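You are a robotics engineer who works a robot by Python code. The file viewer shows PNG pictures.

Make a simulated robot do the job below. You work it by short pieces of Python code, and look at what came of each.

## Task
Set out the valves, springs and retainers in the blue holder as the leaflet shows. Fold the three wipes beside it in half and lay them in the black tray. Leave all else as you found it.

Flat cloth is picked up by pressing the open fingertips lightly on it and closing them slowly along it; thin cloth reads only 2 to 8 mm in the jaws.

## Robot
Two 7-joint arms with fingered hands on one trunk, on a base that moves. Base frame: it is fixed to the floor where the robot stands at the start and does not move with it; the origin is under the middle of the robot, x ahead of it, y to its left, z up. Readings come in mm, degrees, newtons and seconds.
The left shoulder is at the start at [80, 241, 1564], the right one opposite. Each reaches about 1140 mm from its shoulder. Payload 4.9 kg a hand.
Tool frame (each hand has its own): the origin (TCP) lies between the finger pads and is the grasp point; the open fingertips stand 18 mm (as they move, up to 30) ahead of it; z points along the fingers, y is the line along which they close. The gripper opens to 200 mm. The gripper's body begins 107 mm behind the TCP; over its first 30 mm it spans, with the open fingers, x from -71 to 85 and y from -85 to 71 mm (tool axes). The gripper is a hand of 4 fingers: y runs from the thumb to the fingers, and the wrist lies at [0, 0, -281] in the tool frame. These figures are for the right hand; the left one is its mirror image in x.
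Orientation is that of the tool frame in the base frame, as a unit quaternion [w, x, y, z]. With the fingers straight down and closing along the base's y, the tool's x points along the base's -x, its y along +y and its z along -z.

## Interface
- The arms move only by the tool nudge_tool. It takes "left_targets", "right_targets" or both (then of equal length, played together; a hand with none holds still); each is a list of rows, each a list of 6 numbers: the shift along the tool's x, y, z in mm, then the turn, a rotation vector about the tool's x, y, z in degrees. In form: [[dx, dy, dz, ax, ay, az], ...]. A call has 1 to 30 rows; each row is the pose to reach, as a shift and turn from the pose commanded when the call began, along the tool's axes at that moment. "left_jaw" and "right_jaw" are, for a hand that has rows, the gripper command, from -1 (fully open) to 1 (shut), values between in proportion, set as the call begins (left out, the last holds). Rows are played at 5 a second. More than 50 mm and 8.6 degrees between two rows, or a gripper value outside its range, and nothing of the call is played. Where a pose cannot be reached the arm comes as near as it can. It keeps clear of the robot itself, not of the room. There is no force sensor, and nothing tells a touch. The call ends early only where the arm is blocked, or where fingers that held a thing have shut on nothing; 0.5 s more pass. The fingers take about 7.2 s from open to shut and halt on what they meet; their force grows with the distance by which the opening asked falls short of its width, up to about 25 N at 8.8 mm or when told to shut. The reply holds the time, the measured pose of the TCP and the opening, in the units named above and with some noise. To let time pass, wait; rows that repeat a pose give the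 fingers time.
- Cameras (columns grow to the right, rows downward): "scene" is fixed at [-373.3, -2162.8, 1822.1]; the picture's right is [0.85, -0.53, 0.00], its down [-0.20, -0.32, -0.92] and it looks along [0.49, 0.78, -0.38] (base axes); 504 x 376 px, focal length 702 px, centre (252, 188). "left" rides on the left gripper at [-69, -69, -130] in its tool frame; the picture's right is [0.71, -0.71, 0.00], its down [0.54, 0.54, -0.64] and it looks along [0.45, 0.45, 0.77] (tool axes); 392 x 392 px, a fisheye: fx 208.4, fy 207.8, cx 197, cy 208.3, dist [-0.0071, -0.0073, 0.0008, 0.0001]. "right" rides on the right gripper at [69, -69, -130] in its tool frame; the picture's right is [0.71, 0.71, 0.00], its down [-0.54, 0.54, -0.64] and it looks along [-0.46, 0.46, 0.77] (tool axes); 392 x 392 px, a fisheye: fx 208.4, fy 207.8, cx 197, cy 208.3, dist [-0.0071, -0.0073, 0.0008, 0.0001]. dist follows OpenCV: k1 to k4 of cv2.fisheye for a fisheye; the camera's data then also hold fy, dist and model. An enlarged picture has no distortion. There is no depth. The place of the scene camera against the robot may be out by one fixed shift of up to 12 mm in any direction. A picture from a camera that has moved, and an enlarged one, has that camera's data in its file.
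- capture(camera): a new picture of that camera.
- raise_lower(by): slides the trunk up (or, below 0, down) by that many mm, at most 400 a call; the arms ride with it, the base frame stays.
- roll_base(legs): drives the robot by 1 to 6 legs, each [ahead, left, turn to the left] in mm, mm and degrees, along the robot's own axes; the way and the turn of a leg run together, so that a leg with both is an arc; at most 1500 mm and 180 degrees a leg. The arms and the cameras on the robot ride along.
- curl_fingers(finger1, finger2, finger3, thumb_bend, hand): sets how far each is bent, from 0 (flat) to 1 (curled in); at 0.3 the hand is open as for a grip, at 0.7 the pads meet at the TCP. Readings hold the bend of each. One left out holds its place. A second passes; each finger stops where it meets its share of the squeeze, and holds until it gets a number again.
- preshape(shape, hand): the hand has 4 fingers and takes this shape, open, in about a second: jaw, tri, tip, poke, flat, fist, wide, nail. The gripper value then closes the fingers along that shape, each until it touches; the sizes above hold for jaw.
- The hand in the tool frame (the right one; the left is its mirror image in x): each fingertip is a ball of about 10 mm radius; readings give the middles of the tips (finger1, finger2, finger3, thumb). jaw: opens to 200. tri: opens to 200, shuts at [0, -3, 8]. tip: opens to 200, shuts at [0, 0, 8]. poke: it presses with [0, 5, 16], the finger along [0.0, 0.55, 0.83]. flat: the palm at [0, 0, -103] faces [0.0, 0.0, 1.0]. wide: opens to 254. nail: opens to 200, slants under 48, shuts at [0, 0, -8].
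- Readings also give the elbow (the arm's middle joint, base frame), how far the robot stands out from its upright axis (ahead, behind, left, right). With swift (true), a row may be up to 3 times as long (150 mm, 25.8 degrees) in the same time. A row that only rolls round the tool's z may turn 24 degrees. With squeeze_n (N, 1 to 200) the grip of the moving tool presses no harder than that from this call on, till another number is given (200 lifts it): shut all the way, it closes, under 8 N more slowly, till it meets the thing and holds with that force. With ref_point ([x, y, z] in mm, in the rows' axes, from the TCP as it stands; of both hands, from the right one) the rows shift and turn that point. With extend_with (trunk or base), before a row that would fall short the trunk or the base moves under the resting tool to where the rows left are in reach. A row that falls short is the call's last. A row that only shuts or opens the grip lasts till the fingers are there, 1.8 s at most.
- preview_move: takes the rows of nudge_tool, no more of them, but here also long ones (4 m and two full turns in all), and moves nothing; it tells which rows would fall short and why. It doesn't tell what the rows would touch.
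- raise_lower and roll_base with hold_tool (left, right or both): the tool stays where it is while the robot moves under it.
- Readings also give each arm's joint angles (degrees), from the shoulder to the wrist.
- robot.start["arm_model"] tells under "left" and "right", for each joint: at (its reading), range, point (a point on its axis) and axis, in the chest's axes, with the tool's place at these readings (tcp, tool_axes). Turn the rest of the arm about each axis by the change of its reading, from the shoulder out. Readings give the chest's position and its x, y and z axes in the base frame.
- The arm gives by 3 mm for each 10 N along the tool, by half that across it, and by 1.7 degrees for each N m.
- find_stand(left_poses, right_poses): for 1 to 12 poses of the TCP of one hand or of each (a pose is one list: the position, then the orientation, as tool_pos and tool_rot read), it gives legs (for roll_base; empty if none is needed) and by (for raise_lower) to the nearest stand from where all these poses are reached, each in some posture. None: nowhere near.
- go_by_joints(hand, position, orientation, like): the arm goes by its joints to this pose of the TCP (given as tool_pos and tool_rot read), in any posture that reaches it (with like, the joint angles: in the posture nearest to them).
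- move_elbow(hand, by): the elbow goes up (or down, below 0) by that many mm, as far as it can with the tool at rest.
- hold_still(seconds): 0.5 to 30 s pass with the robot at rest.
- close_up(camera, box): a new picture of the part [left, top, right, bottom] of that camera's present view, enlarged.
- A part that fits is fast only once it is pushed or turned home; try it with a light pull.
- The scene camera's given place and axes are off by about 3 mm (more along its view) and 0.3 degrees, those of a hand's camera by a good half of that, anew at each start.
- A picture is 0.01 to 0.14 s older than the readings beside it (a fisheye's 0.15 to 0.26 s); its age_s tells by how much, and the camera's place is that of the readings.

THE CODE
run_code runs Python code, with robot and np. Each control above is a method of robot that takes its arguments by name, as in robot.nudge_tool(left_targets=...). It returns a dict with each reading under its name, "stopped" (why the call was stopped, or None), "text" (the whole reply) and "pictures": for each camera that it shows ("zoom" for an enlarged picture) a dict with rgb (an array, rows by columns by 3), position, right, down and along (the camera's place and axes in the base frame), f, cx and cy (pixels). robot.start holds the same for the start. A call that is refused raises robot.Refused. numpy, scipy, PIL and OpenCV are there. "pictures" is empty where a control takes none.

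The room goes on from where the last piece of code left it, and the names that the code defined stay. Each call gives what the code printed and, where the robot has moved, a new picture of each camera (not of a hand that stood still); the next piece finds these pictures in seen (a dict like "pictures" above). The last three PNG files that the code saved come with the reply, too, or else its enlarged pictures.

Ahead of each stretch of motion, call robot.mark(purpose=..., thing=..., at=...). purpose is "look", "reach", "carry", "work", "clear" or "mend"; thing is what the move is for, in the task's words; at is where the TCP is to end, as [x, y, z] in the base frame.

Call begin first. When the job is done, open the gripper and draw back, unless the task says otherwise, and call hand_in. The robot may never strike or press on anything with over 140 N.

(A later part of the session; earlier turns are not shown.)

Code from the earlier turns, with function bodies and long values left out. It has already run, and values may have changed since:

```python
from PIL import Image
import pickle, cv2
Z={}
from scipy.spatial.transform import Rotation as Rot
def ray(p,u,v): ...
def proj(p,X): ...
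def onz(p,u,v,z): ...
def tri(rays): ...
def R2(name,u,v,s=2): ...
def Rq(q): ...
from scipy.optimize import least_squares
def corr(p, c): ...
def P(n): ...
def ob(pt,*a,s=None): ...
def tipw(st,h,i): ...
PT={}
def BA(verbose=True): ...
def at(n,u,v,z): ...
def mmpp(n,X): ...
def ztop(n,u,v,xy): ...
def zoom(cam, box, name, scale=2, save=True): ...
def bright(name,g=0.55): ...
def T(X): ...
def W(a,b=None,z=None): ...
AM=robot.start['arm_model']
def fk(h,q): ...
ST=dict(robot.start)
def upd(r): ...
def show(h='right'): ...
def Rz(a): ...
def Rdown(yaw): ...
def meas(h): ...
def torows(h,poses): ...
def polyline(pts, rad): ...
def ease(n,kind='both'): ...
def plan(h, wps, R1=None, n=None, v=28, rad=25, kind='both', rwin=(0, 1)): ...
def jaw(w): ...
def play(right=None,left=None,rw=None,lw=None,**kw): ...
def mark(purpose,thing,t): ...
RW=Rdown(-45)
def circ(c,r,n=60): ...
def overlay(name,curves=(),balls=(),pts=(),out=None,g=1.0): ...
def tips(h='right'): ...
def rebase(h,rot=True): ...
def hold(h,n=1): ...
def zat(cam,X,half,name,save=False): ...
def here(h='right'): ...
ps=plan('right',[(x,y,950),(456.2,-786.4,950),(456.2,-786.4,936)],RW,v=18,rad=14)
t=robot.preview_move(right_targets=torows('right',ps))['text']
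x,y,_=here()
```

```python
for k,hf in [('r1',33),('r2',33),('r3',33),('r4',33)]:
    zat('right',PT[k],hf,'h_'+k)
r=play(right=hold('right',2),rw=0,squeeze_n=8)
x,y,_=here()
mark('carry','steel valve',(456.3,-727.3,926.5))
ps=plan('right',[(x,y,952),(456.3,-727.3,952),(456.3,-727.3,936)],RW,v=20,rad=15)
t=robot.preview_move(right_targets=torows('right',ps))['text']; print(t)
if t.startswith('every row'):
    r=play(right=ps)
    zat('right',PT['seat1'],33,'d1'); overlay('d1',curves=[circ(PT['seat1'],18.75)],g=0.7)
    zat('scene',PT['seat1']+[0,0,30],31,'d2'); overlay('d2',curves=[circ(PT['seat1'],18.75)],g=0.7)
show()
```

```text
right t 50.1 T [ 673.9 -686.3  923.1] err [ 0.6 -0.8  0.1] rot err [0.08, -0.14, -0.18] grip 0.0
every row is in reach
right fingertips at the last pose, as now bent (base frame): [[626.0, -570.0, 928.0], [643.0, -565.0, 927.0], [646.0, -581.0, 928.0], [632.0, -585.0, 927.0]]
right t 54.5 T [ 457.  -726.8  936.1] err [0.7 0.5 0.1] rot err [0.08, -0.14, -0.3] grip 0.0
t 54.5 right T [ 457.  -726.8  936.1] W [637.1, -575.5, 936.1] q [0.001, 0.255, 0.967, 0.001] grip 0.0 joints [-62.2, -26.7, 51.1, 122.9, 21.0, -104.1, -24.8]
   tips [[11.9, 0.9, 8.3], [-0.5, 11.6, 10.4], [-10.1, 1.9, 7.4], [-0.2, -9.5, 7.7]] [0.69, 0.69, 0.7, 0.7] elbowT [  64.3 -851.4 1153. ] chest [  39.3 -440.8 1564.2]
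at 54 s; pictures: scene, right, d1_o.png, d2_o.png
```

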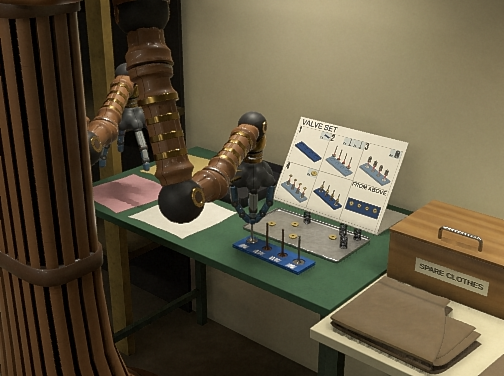

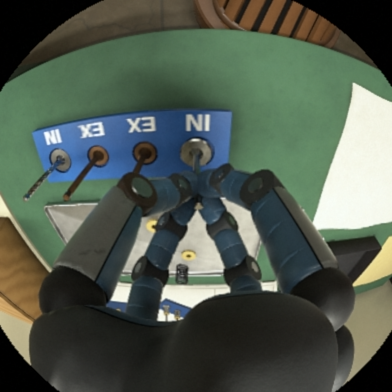

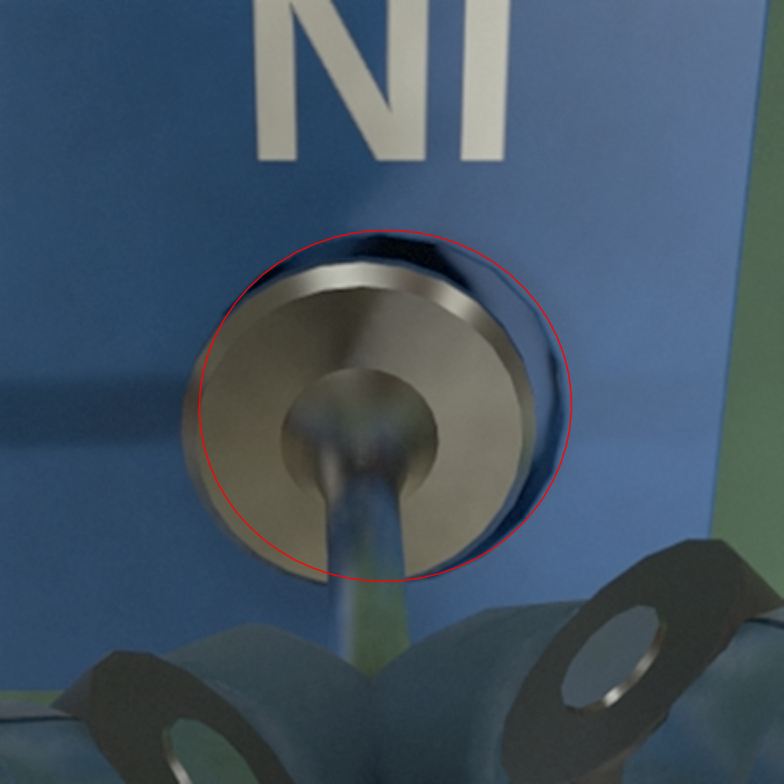

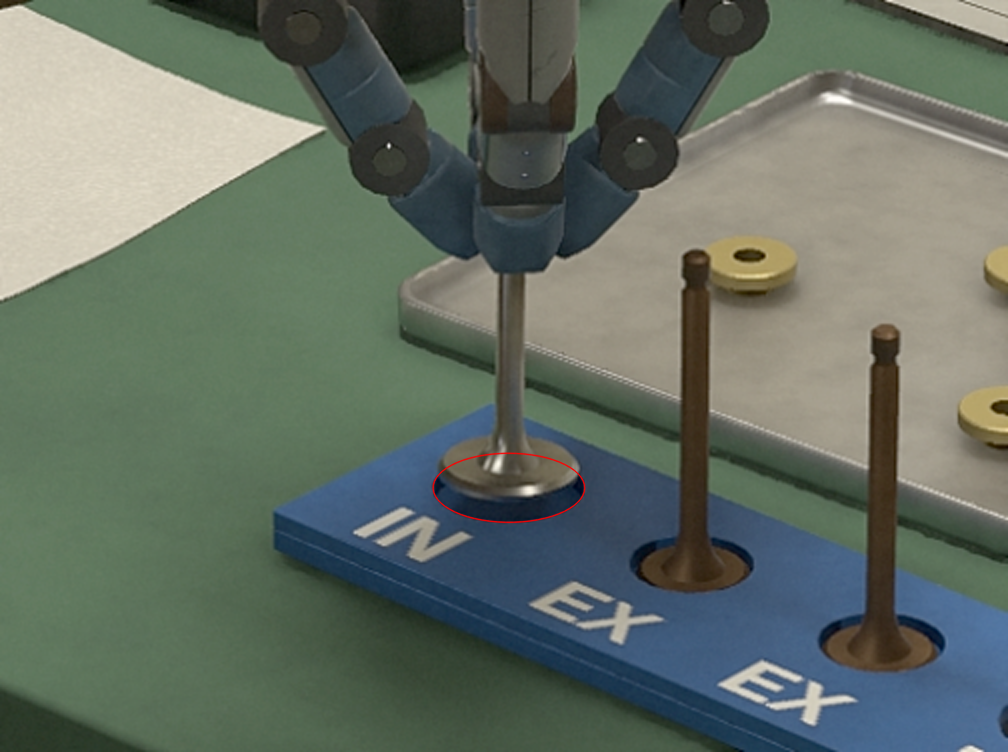

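```python
r=play(right=plan('right',[(458.1,-725.1,935),(458.1,-725.1,926.5)],RW,n=5,rad=2))
zat('right',PT['seat1'],33,'d3'); overlay('d3',g=0.7)
zat('scene',PT['seat1']+[0,0,30],31,'d4'); overlay('d4',g=0.7)
```

```text
right t 55.7 T [ 458.8 -725.   927.2] err [0.7 0.1 0.7] rot err [0.08, -0.14, -0.3] grip 0.0
at 56 s; pictures: scene, right, d3_o.png, d4_o.png
```

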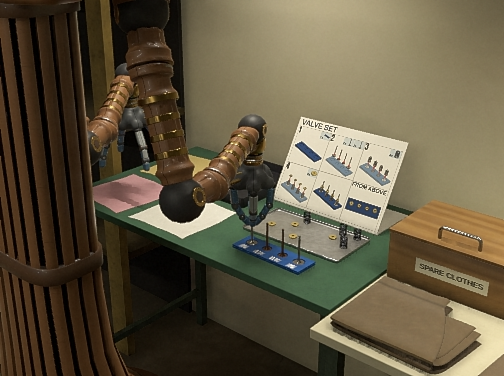

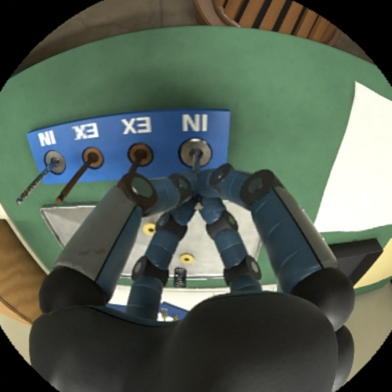

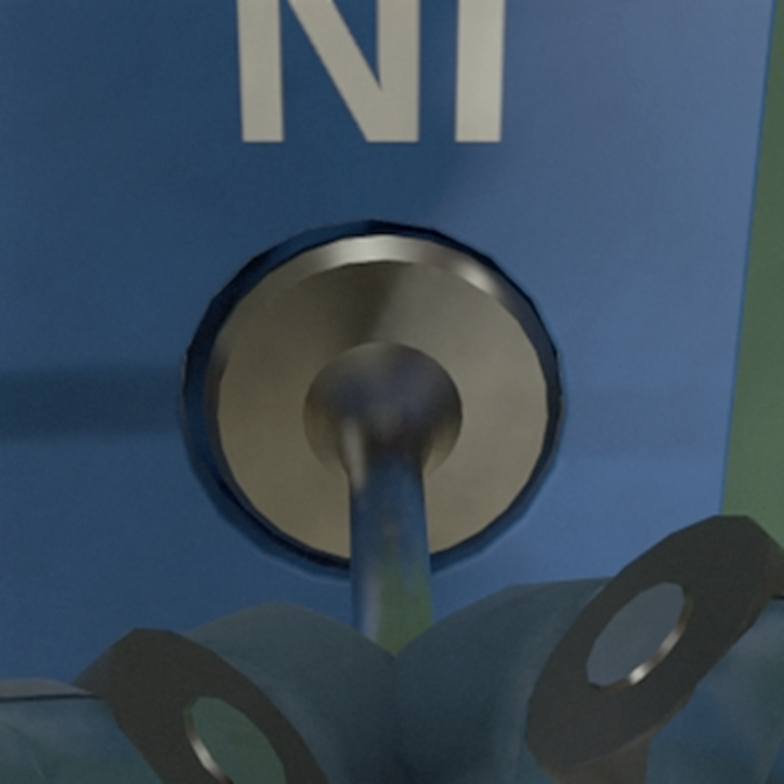

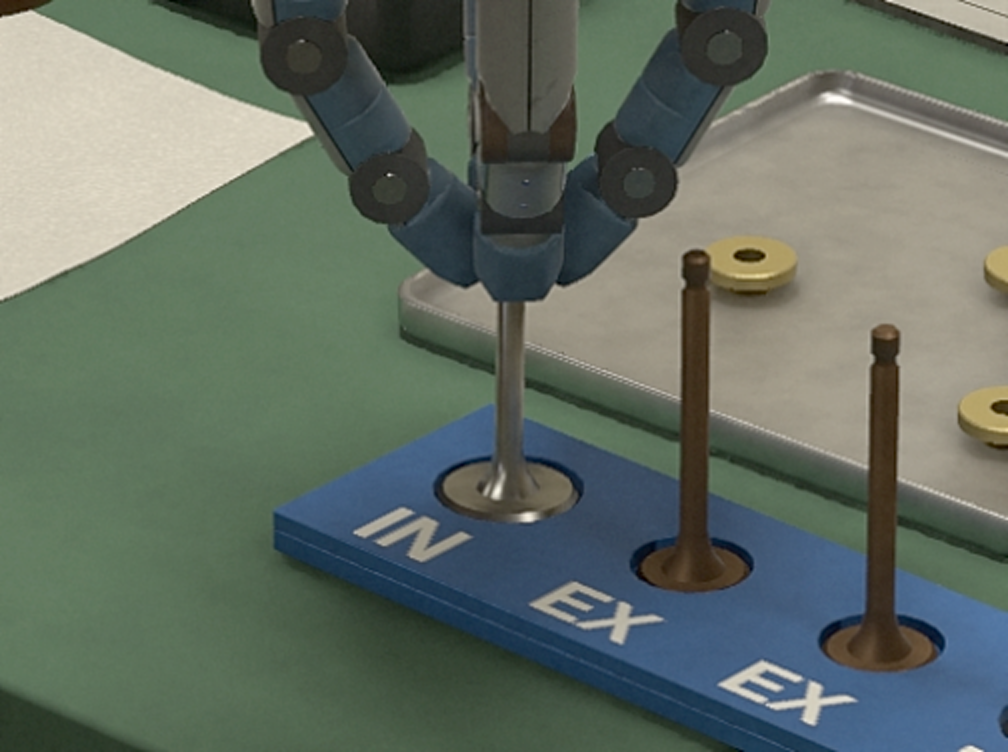

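```python
def sheet(names,out,cols=3,sz=392,g=0.8,marks=None):
    ims=[]
    for n in names:
        a=(255*(Z[n]['rgb']/255.)**g).astype(np.uint8).copy()
        for X in (marks or {}).get(n,[]):
            u,v=proj(P(n),X); cv2.drawMarker(a,(int(round(u-.5)),int(round(v-.5))),(255,0,0),cv2.MARKER_CROSS,10,1)
        cv2.putText(a,n,(4,14),cv2.FONT_HERSHEY_SIMPLEX,0.5,(255,0,255),1); ims.append(a)
    while len(ims)%cols: ims.append(np.zeros_like(ims[0]))
    Image.fromarray(np.vstack([np.hstack(ims[i:i+cols]) for i in range(0,len(ims),cols)])).save(out+'.png')
nm=['g_r1','g_r2','g_r3','g_r4','g_S4t','h_r1','h_r2','h_r3','h_r4']
sheet(nm,'sh',marks={n:[PT[n[2:]]] for n in nm})
for k in ['S1t','S2t','S3t','S4t']: zat('scene',PT[k]-[0,0,15],31,'s_'+k)
cv=[circ(PT[k]*[1,1,0]+[0,0,z],12) for k in ['S1t','S2t','S3t','S4t'] for z in (876.2,842.5)]
overlay('s_S2t',curves=cv,g=0.7); overlay('s_S1t',curves=cv,g=0.7)
```

```text
at 56 s; pictures: sh.png, s_S2t_o.png, s_S1t_o.png
```

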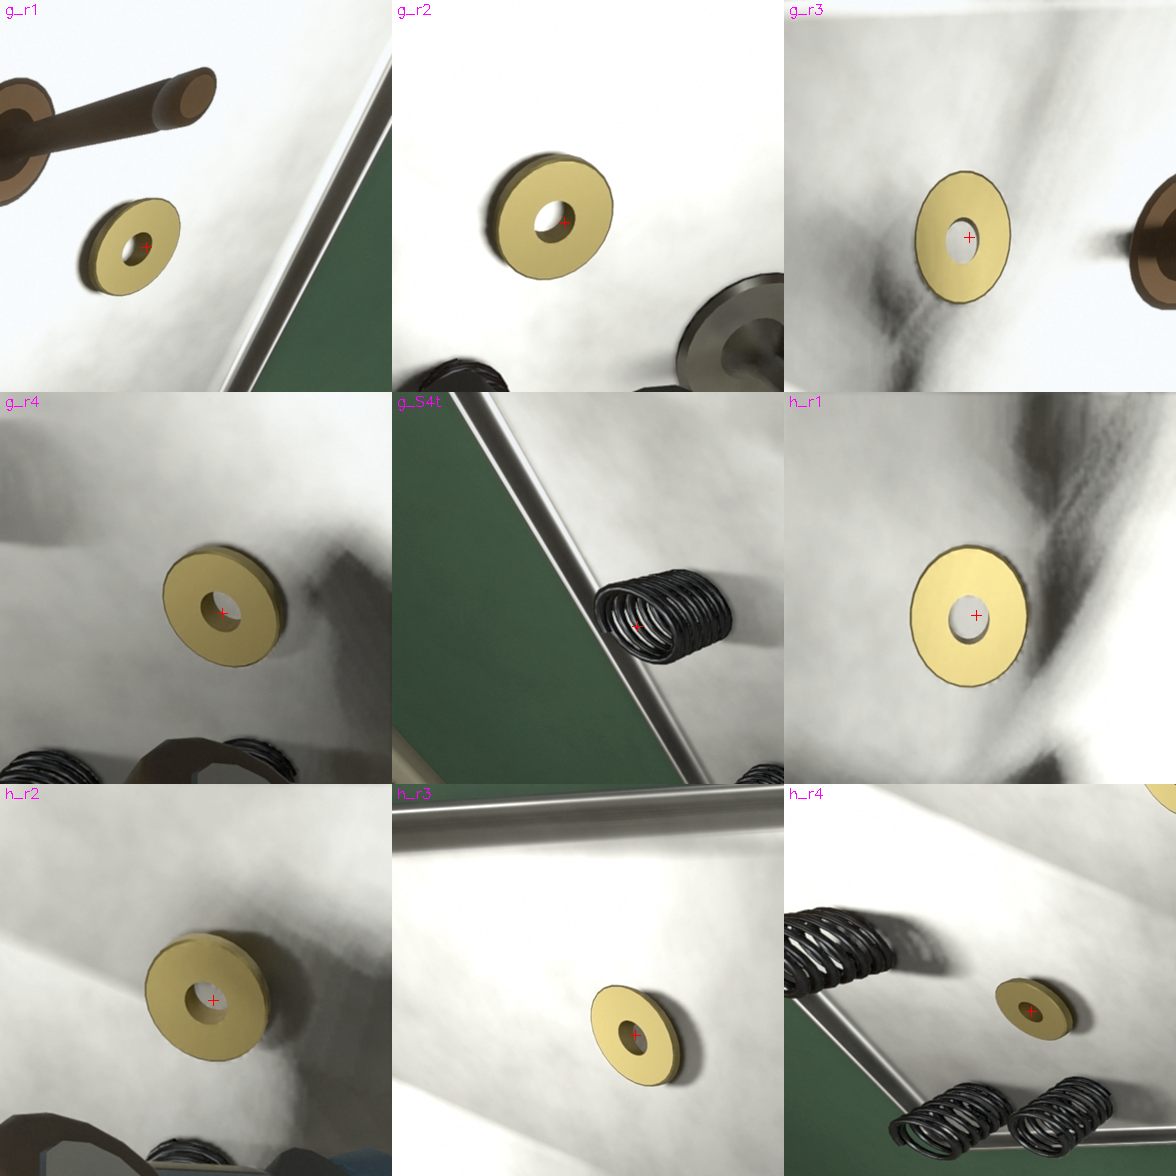

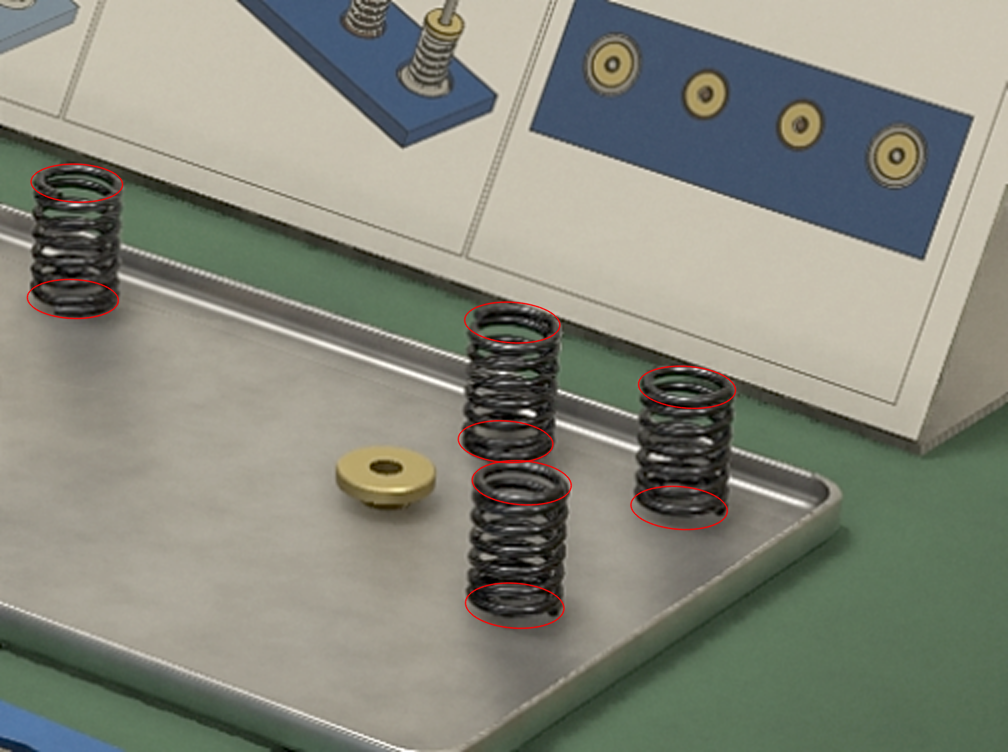

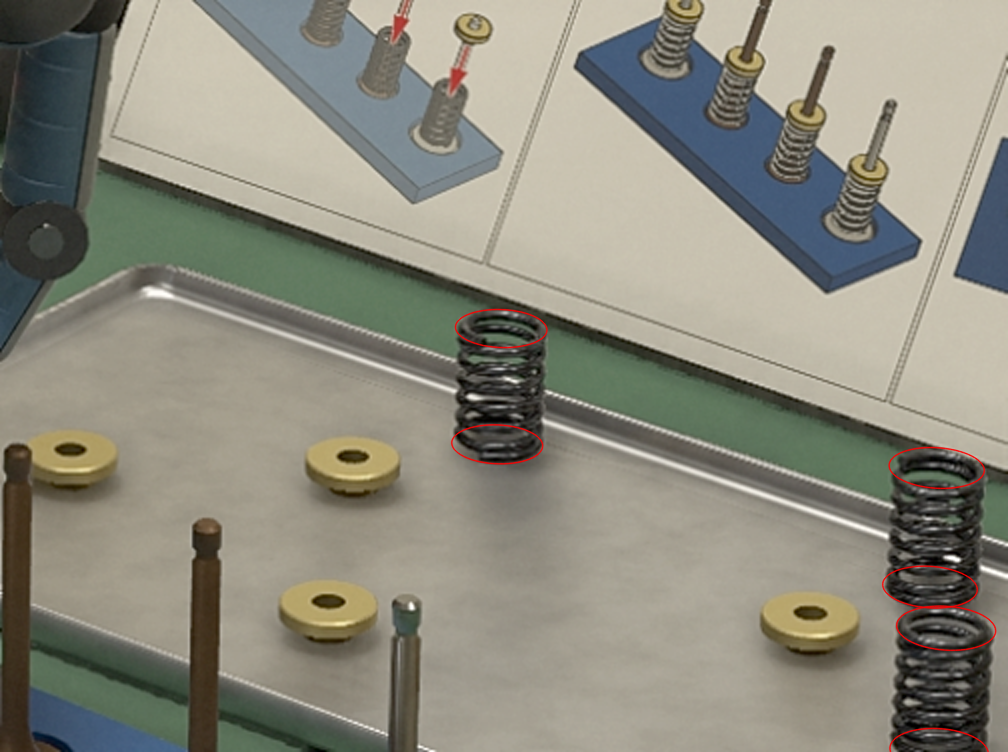

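```python
ob('r1',('g_r1',274,498),('h_r1',370,454),s=3);ob('r2',('g_r2',326,444),('h_r2',414,438),s=3);ob('r3',('g_r3',358,482),('h_r3',482,508),s=3);ob('r4',('g_r4',442,438),('h_r4',494,456),s=3)
ob('S4t',('g_S4t',486,460),s=5);ob('S3t',('h_r4',284,706),s=5);ob('S2t',('h_r4',516,702),s=5)
G=BA()
for k in sorted(PT):
    if k[0] in 'VSrs' and k[1] not in 'ft': print(k,T(PT[k]))
mark('clear','steel valve',here())
r=play(right=hold('right',1),rw=24)
x,y,_=here(); sx,sy,_=T(PT['S1t'])
mark('reach','spring',(sx,sy,874))
r=play(right=plan('right',[(x,y,972),(sx,sy,945),(sx,sy,874)],RW,v=23,rad=[18,30]),rw=42)
zat('right',PT['S1t']-[0,0,10],40,'e1'); overlay('e1',balls=[(t,10) for t in tips()],curves=[circ(PT['S1t'],12)],g=0.7)
zat('scene',PT['S1t']-[0,0,10],31,'e2'); overlay('e2',balls=[(t,10) for t in tips()],g=0.7)
show()
```

```text
{'scene': array([ 1.51,  8.32,  7.71, -0.17,  0.26,  0.05]), 'left': array([-0.83, -1.92, -2.4 ,  0.12, -0.  , -0.01]), 'right': array([-0.4 , -0.67,  1.94,  0.05,  0.22,  0.02])} {'cloth': np.float64(840.2980539200884), 'head': np.float64(845.2595204299727), 'holder': np.float64(851.4696496719286), 'ret': np.float64(851.757242287721), 'spr': np.float64(876.5720927481441), 'tip': np.float64(929.8177066632935)} 29.80296735414047
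   hFR rz2 err mm [ 1.24 -1.33]
   hNL a3 err mm [1.26 0.44]
   r1 p1 err mm [0.73 0.13]
   hNL b2 err mm [-2.57 -0.28]
   hFL b2 err mm [-2.91 -0.68]
   r1 g_r1 err mm [1.43 0.01]
S1t [ 689.9 -753.   876.6]
S2t [ 695.4 -887.9  876.7]
S3t [ 696.1 -940.3  876.4]
S4t [ 623.8 -940.4  876.6]
V1h [ 674.3 -685.2  845.3]
V1t [ 675.8 -683.5  929.8]
V2h [ 573.4 -729.6  845.3]
V2t [ 573.3 -729.2  929.9]
V3h [ 685.  -802.6  845.3]
V3t [ 685.4 -802.3  929.8]
V4h [ 564.  -920.5  845.3]
V4t [ 564.4 -920.4  929.8]
r1 [ 598.1 -683.6  851.7]
r2 [ 644.2 -740.8  851.8]
r3 [ 574.2 -789.   851.7]
r4 [ 649.9 -882.6  851.9]
seat1 [ 457.  -724.8  851.5]
seat2 [ 456.6 -785.   851.5]
seat3 [ 456.2 -845.1  851.5]
seat4 [ 455.7 -905.2  851.5]
right t 56.9 T [ 459.1 -724.8  926.3] err [ 1.   0.3 -0.2] rot err [0.08, -0.14, -0.3] grip 24.0
right t 61.0 T [ 690.1 -752.6  873.9] err [ 0.3  0.5 -0.1] rot err [-0.03, -0.11, -0.18] grip 40.5
t 61.0 right T [ 690.1 -752.6  873.9] W [868.5, -537.0, 873.9] q [0.001, 0.254, 0.967, 0.0] grip 40.5 joints [-35.9, 24.9, 62.5, 82.0, -21.9, -93.6, -70.3]
   tips [[29.4, 0.0, 8.8], [0.1, 30.2, 8.3], [-31.2, 0.1, 8.5], [-0.1, -30.8, 9.3]] [0.62, 0.62, 0.62, 0.62] elbowT [ 304.9 -587.8 1168. ] chest [  41.1 -439.7 1565. ]
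at 61 s; pictures: scene, right, e1_o.png, e2_o.png
```

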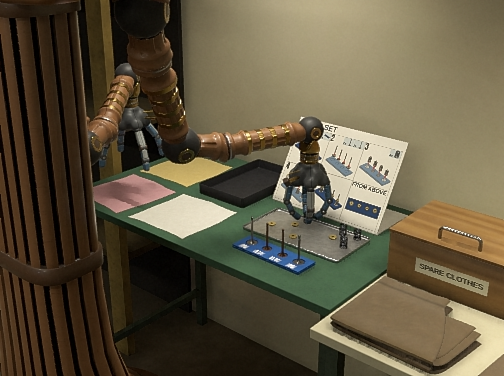

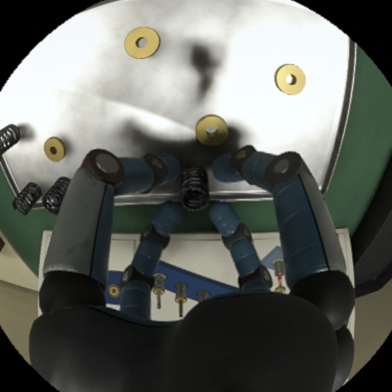

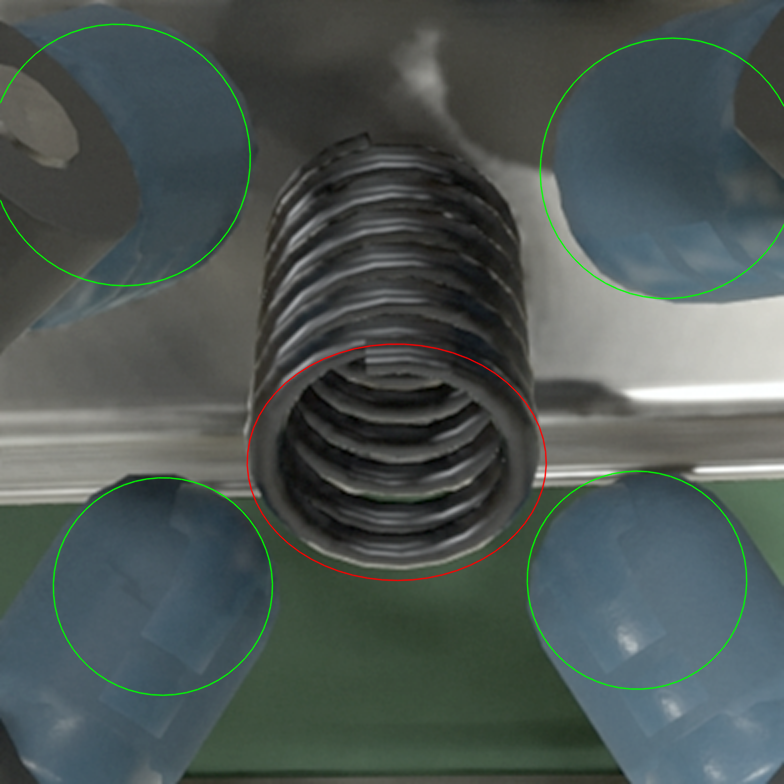

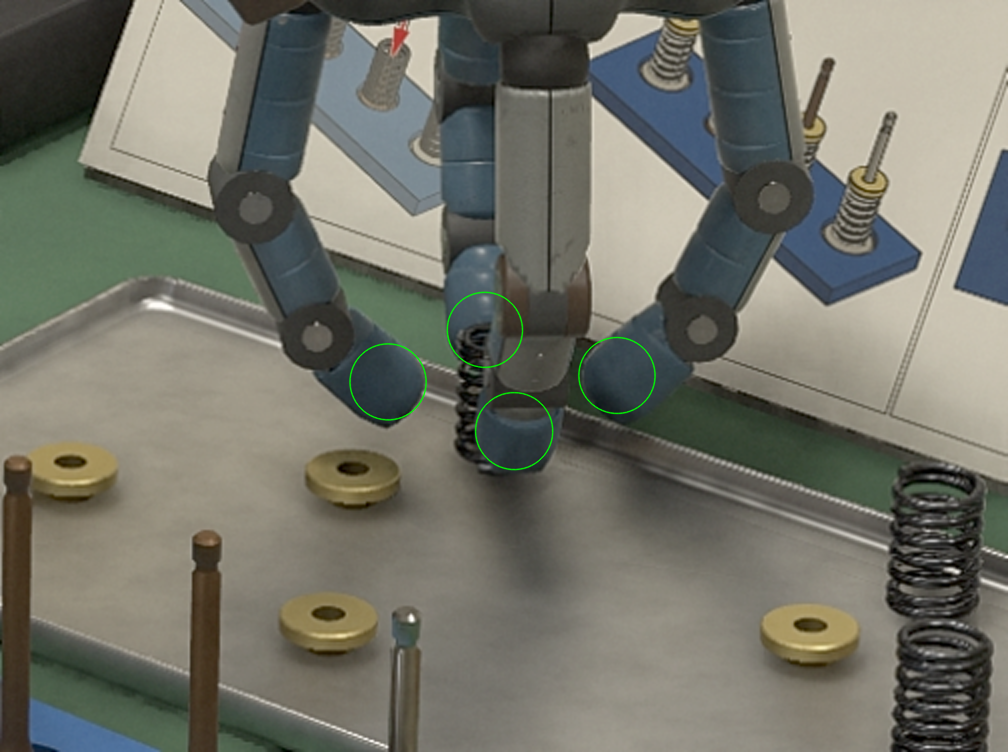

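```python
r=play(right=hold('right',2),rw=0,squeeze_n=8)
show()
zat('right',PT['S1t']-[0,0,10],40,'e3'); overlay('e3',curves=[circ(PT['S1t'],12)],g=0.7)
x,y,_=here()
mark('carry','spring',(457,-725.5,882))
ps=plan('right',[(x,y,925),(540,-736,988),(457,-725.5,988),(457,-725.5,973)],RW,v=22,rad=[30,40,12])
if 15<ST['right_grip_width']<28:
    r=play(right=ps)
    X=W(457,-725,938)
    zat('right',X,36,'d1'); overlay('d1',g=0.7)
    zat('scene',X,31,'d2'); overlay('d2',g=0.7)
show()
```

```text
right t 62.5 T [ 690.3 -752.5  873.9] err [ 0.4  0.5 -0.1] rot err [0.08, -0.14, -0.18] grip 18.7
t 62.5 right T [ 690.3 -752.5  873.9] W [868.6, -536.9, 873.9] q [0.001, 0.254, 0.967, 0.001] grip 18.7 joints [-35.9, 24.9, 62.5, 82.0, -21.9, -93.6, -70.3]
   tips [[18.1, 1.2, 8.4], [-1.2, 20.0, 7.8], [-19.6, -1.4, 8.0], [-0.1, -18.4, 7.9]] [0.67, 0.66, 0.66, 0.66] elbowT [ 304.9 -587.8 1168. ] chest [  41.3 -439.6 1565. ]
right t 66.2 T [ 457.6 -724.4  973.2] err [0.6 1.1 0.2] rot err [-0.03, -0.11, -0.18] grip 18.6
t 66.2 right T [ 457.6 -724.4  973.2] W [637.1, -573.0, 973.2] q [0.001, 0.254, 0.967, 0.0] grip 18.6 joints [-103.6, 23.9, 127.1, 126.9, -20.1, -110.5, -77.9]
   tips [[18.9, 0.1, 8.3], [-0.6, 20.0, 7.6], [-19.0, -0.3, 8.0], [-0.1, -18.4, 7.9]] [0.66, 0.66, 0.66, 0.66] elbowT [ 111.7 -517.7 1145. ] chest [  39.8 -439.1 1564.1]
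at 66 s; pictures: scene, right, e3_o.png, d1_o.png, d2_o.png
```

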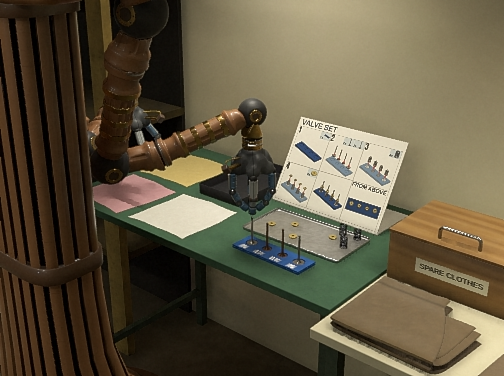

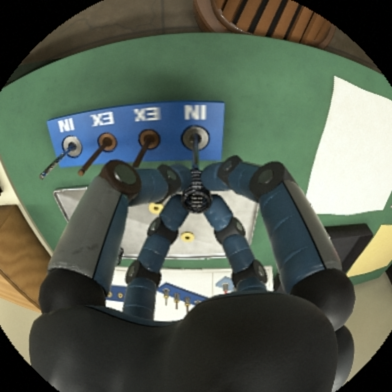

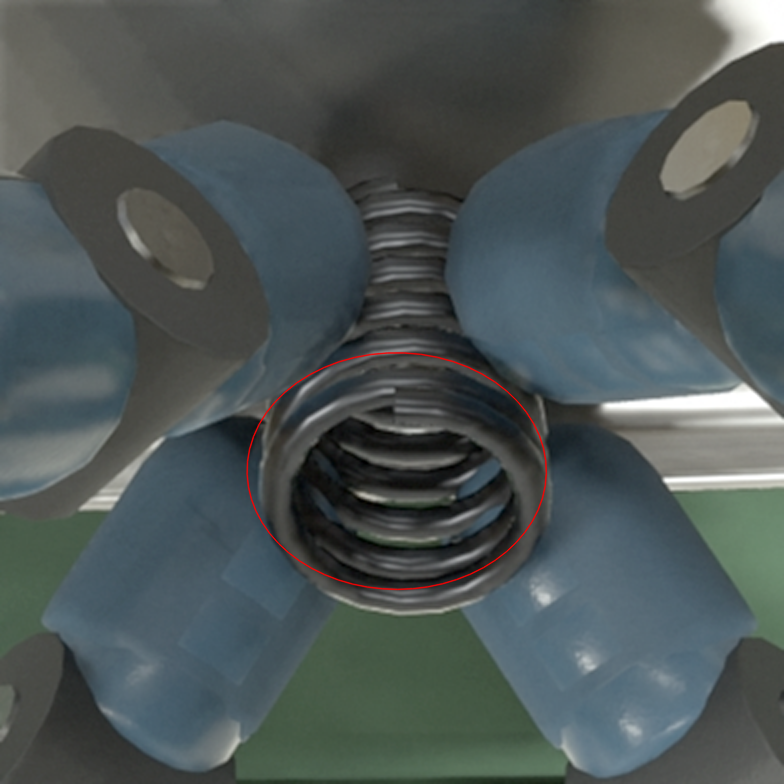

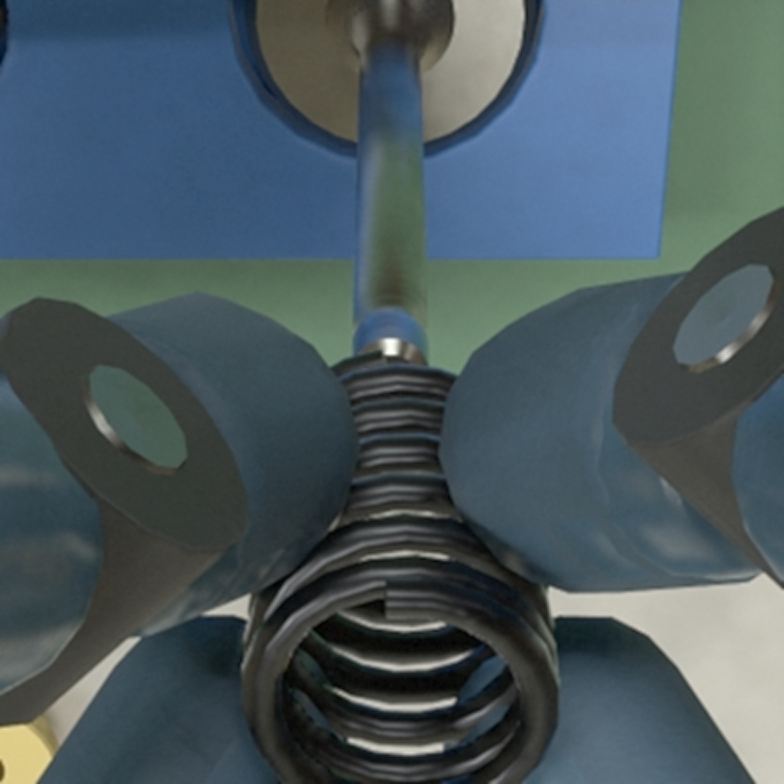

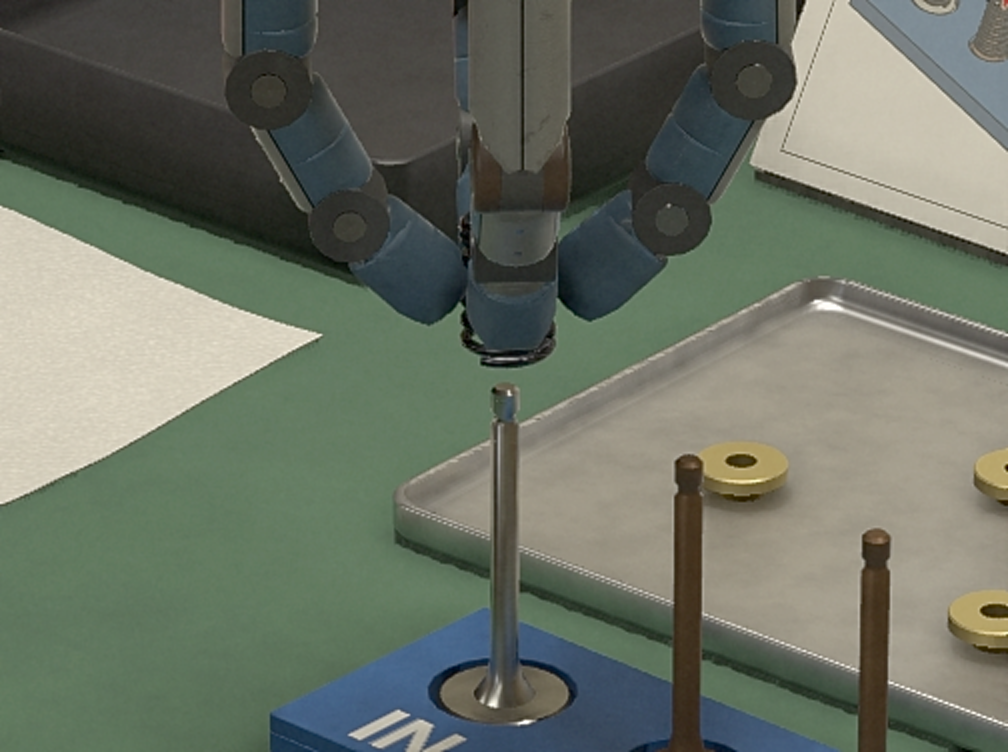

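```python
ps=plan('right',[(455.3,-726.2,965),(455.3,-726.2,879)],RW,v=12,rad=5)
t=robot.preview_move(right_targets=torows('right',ps))['text']; print(t)
if t.startswith('every row'):
    r=play(right=ps)
    X=W(457,-725,870)
    zat('right',X,36,'d3'); overlay('d3',g=0.7)
    zat('scene',X,31,'d4'); overlay('d4',g=0.7)
show()
```

```text
every row is in reach
right fingertips at the last pose, as now bent (base frame): [[619.0, -566.0, 871.0], [645.0, -558.0, 871.0], [652.0, -584.0, 871.0], [627.0, -591.0, 871.0]]
right t 68.3 T [ 455.4 -725.1  880.2] err [0.1 1.1 1.2] rot err [-0.03, -0.11, -0.18] grip 18.6
t 68.3 right T [ 455.4 -725.1  880.2] W [635.1, -574.3, 880.2] q [0.001, 0.254, 0.967, 0.0] grip 18.6 joints [-106.5, 25.6, 134.3, 116.1, -18.1, -97.0, -77.7]
   tips [[18.9, 0.1, 8.3], [-0.6, 20.0, 7.6], [-19.0, -0.3, 8.0], [-0.1, -18.4, 7.9]] [0.66, 0.66, 0.66, 0.66] elbowT [  98.  -510.8 1149. ] chest [  39.3 -439.1 1564.8]
at 68 s; pictures: scene, right, d3_o.png, d4_o.png
```

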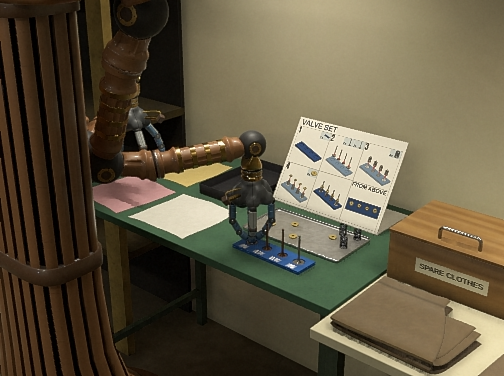

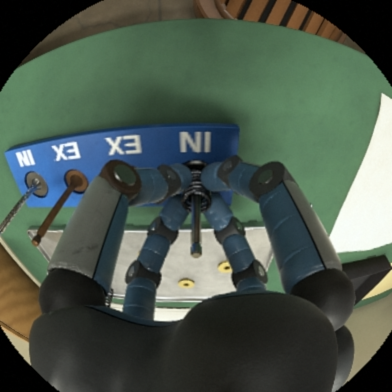

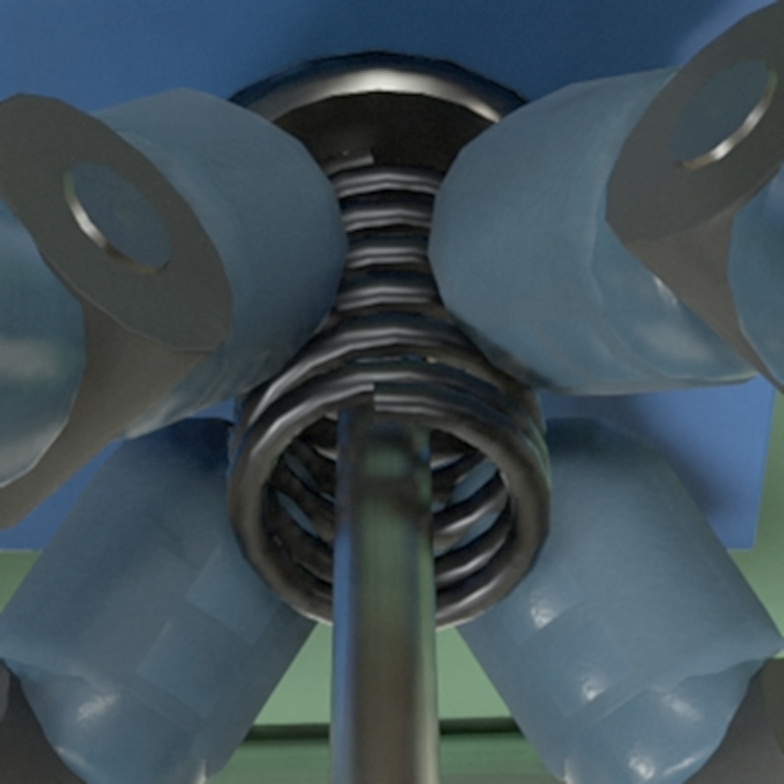

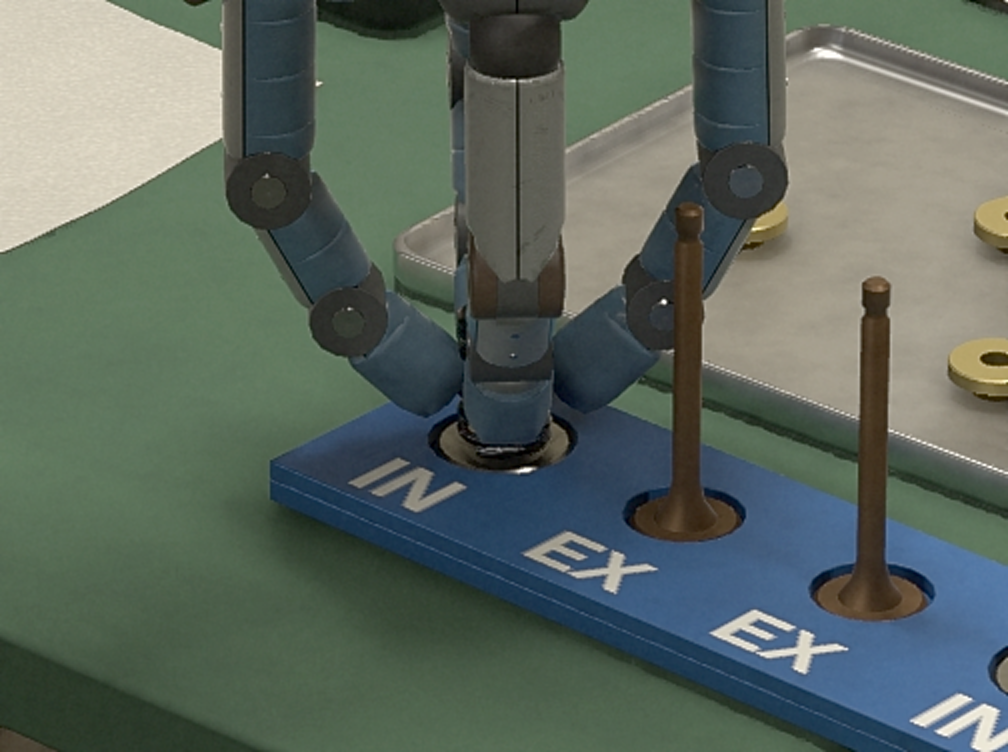

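```python
def chest(): return np.array(ST['chest position']), np.array(ST['chest axes']).T
def ik(h,p,Rm,q0,ch=None,elbow=None,wq=0.0):
    c,A=ch or chest(); pc=A.T@(p-c); Rc=A.T@Rm; rg=np.array(AM[h]['range'])
    def f(q):
        pp,RR,o=fk(h,q); r=[pp-pc,5*np.degrees(Rot.from_matrix(RR@Rc.T).as_rotvec())]
        if elbow is not None: r.append([0.5*(q[1]-elbow)])
        r.append(wq*(q-q0))
        return np.concatenate(r)
    s=least_squares(f,np.clip(q0,rg[:,0]+.01,rg[:,1]-.01),bounds=(rg[:,0],rg[:,1]))
    pp,RR,o=fk(h,s.x)
    return s.x,np.linalg.norm(f(s.x)[:6]),c+A@o[3]
c,A=chest()
print(fk('right',ST['right_joint angles'])[0]@A.T+c, ST['right_tool_pos'])
for dz in (0,80):
    print('dz',dz)
    for t in [(456,-725,960),(456,-725,900),(456,-905,960),(696,-940,874),(598,-684,860),(650,-882,860)]:
        for j2 in (-35,-15,10):
            q,e,el=ik('right',W(t),RW,np.array([-62.,-26,51,122,21,-104,-25]),(c+[0,0,dz],A),elbow=j2)
            print(t,q.round(0),round(e,1),T(el).round(0))
```

```text
[ 633.1 -572.3  882.1] [635.1, -574.3, 880.2]
dz 0
(456, -725, 960) [ -75.  -35.   57.  125.   30. -102.  -15.] 0.0 [  91. -915. 1187.]
(456, -725, 960) [ -30.  -15.   32.  125.    9. -112.  -43.] 0.0 [  58. -736. 1125.]
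(456, -725, 960) [   9.  -12.    0.  125.    0. -113.  -53.] 1.1 [  65. -669. 1120.]
(456, -725, 900) [-74. -35.  53. 118.  27. -94. -16.] 0.0 [  86. -912. 1186.]
(456, -725, 900) [ -14.  -15.   18.  118.    5. -104.  -47.] 0.0 [  46. -708. 1124.]
(456, -725, 900) [   8.  -14.    0.  118.    0. -104.  -53.] 1.1 [  51. -667. 1122.]
(456, -905, 960) [ -63.  -35.   71.  117.   34. -101.  -41.] 0.0 [  44. -913. 1192.]
(456, -905, 960) [ -47.  -15.   70.  117.   15. -111.  -62.] 0.0 [  77. -778. 1130.]
(456, -905, 960) [  34.   -4.    0.  117.    0. -113.  -79.] 0.6 [ 129. -684. 1117.]
(696, -940, 874) [ 25.  24.  -0.  70.   0. -93. -70.] 3.1 [ 315. -766. 1173.]
(696, -940, 874) [ 25.  24.  -0.  69.   0. -93. -70.] 2.0 [ 316. -767. 1174.]
(696, -940, 874) [ 25.  24.  -0.  69.   0. -93. -70.] 0.7 [ 318. -768. 1175.]
(598, -684, 860) [  1.   3.  -0.  96.   0. -98. -46.] 1.7 [ 181. -677. 1121.]
(598, -684, 860) [  1.   3.  -0.  95.   0. -98. -46.] 0.8 [ 183. -677. 1121.]
(598, -684, 860) [-66.  10.  76.  95. -10. -98. -56.] 0.0 [ 190. -612. 1127.]
(650, -882, 860) [ 21.  15.  -0.  81.   0. -95. -66.] 2.4 [ 260. -731. 1143.]
(650, -882, 860) [ 21.  15.  -0.  80.   0. -95. -66.] 1.4 [ 261. -732. 1144.]
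(650, -882, 860) [ 21.  15.  -0.  80.   0. -95. -66.] 0.2 [ 263. -732. 1145.]
dz 80
(456, -725, 960) [-74. -35.  52. 115.  27. -92. -16.] 0.0 [  86. -912. 1265.]
(456, -725, 960) [ -10.  -15.   14.  115.    4. -101.  -48.] 0.0 [  44. -700. 1203.]
(456, -725, 960) [   8.  -14.    0.  115.    0. -101.  -53.] 1.1 [  49. -666. 1202.]
(456, -725, 900) [-77. -35.  50. 107.  26. -83. -15.] 0.0 [  95. -912. 1265.]
(456, -725, 900) [ -7. -15.  12. 107.   3. -93. -49.] 0.0 [  43. -695. 1203.]
(456, -725, 900) [  8. -14.   0. 107.   0. -93. -53.] 1.1 [  47. -666. 1202.]
(456, -905, 960) [-63. -35.  65. 108.  31. -91. -41.] 0.0 [  42. -909. 1270.]
(456, -905, 960) [ -39.  -15.   61.  108.   13. -100.  -63.] 0.0 [  67. -766. 1209.]
(456, -905, 960) [  34.   -6.    0.  107.    0. -102.  -79.] 0.7 [ 115. -675. 1197.]
(696, -940, 874) [-107.  -40.   90.   70.   41.  -69.  -41.] 46.3 [ 242. -937. 1303.]
(696, -940, 874) [-107.  -39.   91.   70.   40.  -69.  -42.] 46.4 [ 241. -933. 1300.]
(696, -940, 874) [ 25.  26.  -0.  55.   0. -81. -70.] 1.0 [ 330. -773. 1262.]
(598, -684, 860) [  1.   3.  -0.  84.   0. -87. -46.] 1.8 [ 185. -677. 1202.]
(598, -684, 860) [  1.   4.  -0.  84.   0. -87. -46.] 0.9 [ 187. -677. 1202.]
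(598, -684, 860) [-62.  10.  74.  84.  -9. -86. -56.] 0.0 [ 194. -616. 1207.]
(650, -882, 860) [-107.  -35.   90.   73.   36.  -73.  -38.] 18.6 [ 233. -908. 1279.]
(650, -882, 860) [-107.  -33.   93.   73.   34.  -74.  -40.] 18.8 [ 230. -897. 1272.]
(650, -882, 860) [ 21.  16.  -0.  67.   0. -84. -66.] 0.3 [ 271. -736. 1228.]
at 68 s; pictures: none, as the robot has not moved
```

```python
def release_and_reach(thing0,thing1,tx,ty,tz,w,zc=972,v=24):
    mark('clear',thing0,here())
    play(right=hold('right',1),rw=w)
    x,y,_=here(); f=(560-x)/(tx-x) if tx>620 else 0.7
    mark('reach',thing1,(tx,ty,tz))
    ps=plan('right',[(x,y,zc+4),(x+f*(tx-x),y+f*(ty-y),zc),(tx,ty,tz+55),(tx,ty,tz)],RW,v=v,rad=[16,30,22])
    t=robot.preview_move(right_targets=torows('right',ps))['text']
    if not t.startswith('every row'): print(t); return
    play(right=ps)
sx,sy,_=T(PT['S2t'])
release_and_reach('spring','spring',sx-0.7,sy-0.7,874,42)
zat('right',PT['S2t']-[0,0,10],40,'e1'); overlay('e1',balls=[(t,10) for t in tips()],curves=[circ(PT['S2t'],12)],g=0.7)
zat('scene',W(456,-760,890),31,'e2'); overlay('e2',g=0.7)
show()
```

```text
right t 70.1 T [ 455.5 -725.6  878.8] err [ 0.2  0.6 -0.2] rot err [-0.03, -0.11, -0.18] grip 41.0
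right hand would fall short: row 13, 14, 15, 16, 17, 18, 19 (row 13: joint 1 at its end (1 is at the shoulder); short by 7.0 mm and 0.0 degrees; another posture of the arm reaches the last pose; with extend_with the robot looks for a place from which the rows are in reach)
right fingertips at the last pose, as now bent (base frame): [[883.0, -652.0, 865.0], [925.0, -640.0, 866.0], [937.0, -682.0, 866.0], [895.0, -694.0, 866.0]]
t 70.1 right T [ 455.5 -725.6  878.8] W [635.4, -574.7, 878.8] q [0.001, 0.254, 0.967, 0.0] grip 41.0 joints [-106.4, 25.6, 134.3, 115.9, -18.1, -96.8, -77.7]
   tips [[30.8, 0.4, 9.6], [-0.3, 30.8, 8.3], [-30.7, 0.0, 7.8], [0.0, -32.0, 7.6]] [0.61, 0.61, 0.62, 0.62] elbowT [  98.  -510.8 1149. ] chest [  39.5 -439.2 1564.7]
at 70 s; pictures: scene, right, e1_o.png, e2_o.png
```

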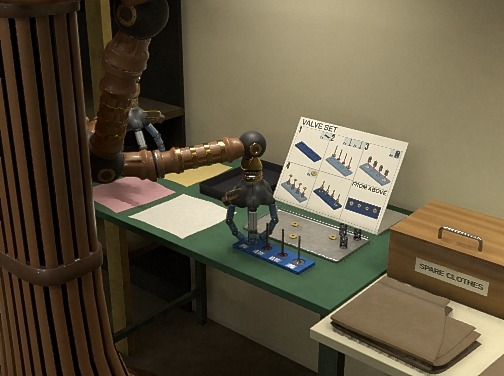

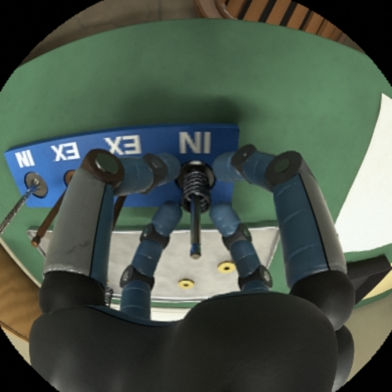

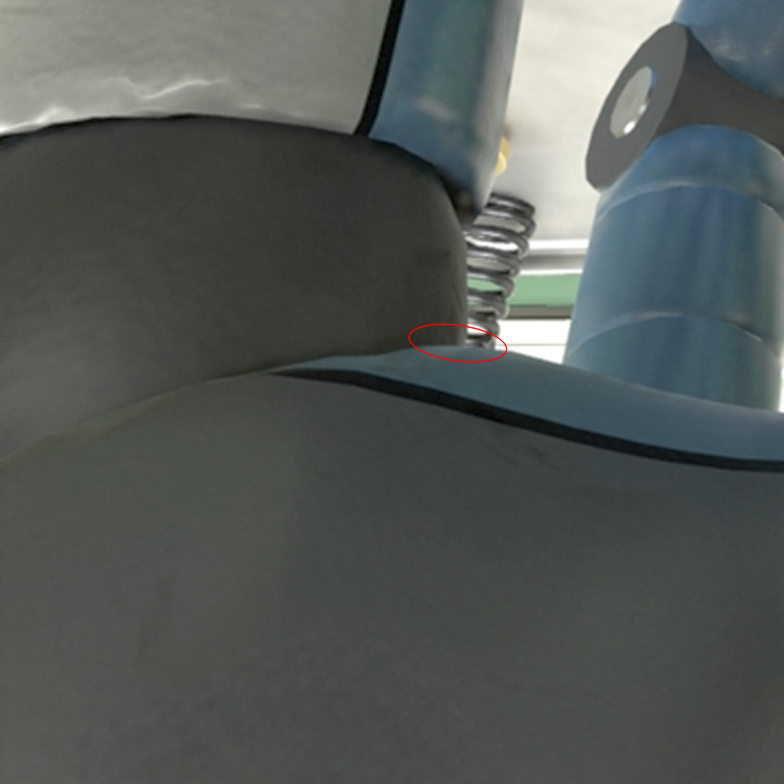

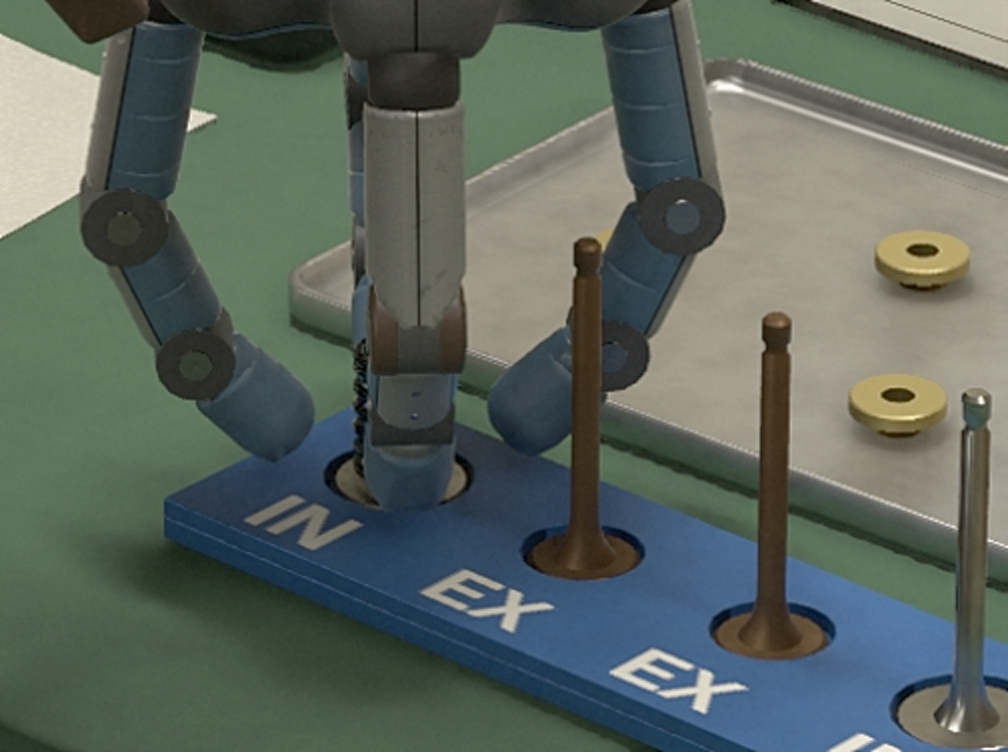

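```python
x,y,_=here()
for name,wps in {
 'out first':[(x,y,976),(640,-770,965),(sx,sy,930),(sx,sy,874)],
 'out first2':[(x,y,976),(600,-740,970),(690,-830,950),(sx,sy,925),(sx,sy,874)],
 'S4':[(x,y,976),(560,-850,972),(624,-940,930),(624,-940,874)],
 'side first':[(x,y,976),(480,-850,972),(sx,sy,935),(sx,sy,874)],
 }.items():
    for v in (24,16):
        ps=plan('right',wps,RW,v=v,rad=[16,70,30,22][:len(wps)-1])
        if len(ps)<=30: print(name,v,len(ps),robot.preview_move(right_targets=torows('right',ps))['text'].split('\n')[0])
```

```text
out first 24 19 every row is in reach
out first 16 29 every row is in reach
out first2 24 20 every row is in reach
out first2 16 30 every row is in reach
S4 24 18 every row is in reach
S4 16 27 every row is in reach
side first 24 20 every row is in reach
side first 16 30 every row is in reach
at 70 s; pictures: scene
```

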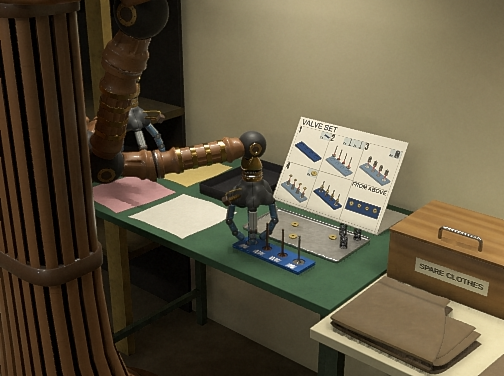

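```python
tx,ty=sx-0.7,sy-0.7
mark('reach','spring',(tx,ty,874))
ps=plan('right',[(x,y,976),(640,-770,965),(tx,ty,930),(tx,ty,874)],RW,v=24,rad=[16,70,25])
t=robot.preview_move(right_targets=torows('right',ps))['text'].split('\n')[0]; print(t)
if t.startswith('every row'):
    play(right=ps)
    zat('right',PT['S2t']-[0,0,10],40,'e1'); overlay('e1',balls=[(t,10) for t in tips()],curves=[circ(PT['S2t'],12)],g=0.7)
    zat('scene',W(456,-760,890),31,'e2'); overlay('e2',g=0.7)
show()
```

```text
every row is in reach
right t 75.3 T [ 694.7 -889.4  873.3] err [-0.  -0.8 -0.7] rot err [0.08, -0.14, -0.18] grip 41.0
t 75.3 right T [ 694.7 -889.4  873.3] W [910.0, -667.4, 873.3] q [0.001, 0.254, 0.967, 0.001] grip 41.0 joints [-19.7, 32.4, 65.9, 74.9, -29.1, -89.3, -86.7]
   tips [[30.8, 0.4, 9.6], [-0.3, 30.8, 8.3], [-30.7, 0.0, 7.8], [0.0, -32.0, 7.6]] [0.61, 0.61, 0.62, 0.62] elbowT [ 369.2 -628.8 1196. ] chest [  41.5 -440.3 1564.2]
at 75 s; pictures: scene, right, e1_o.png, e2_o.png
```

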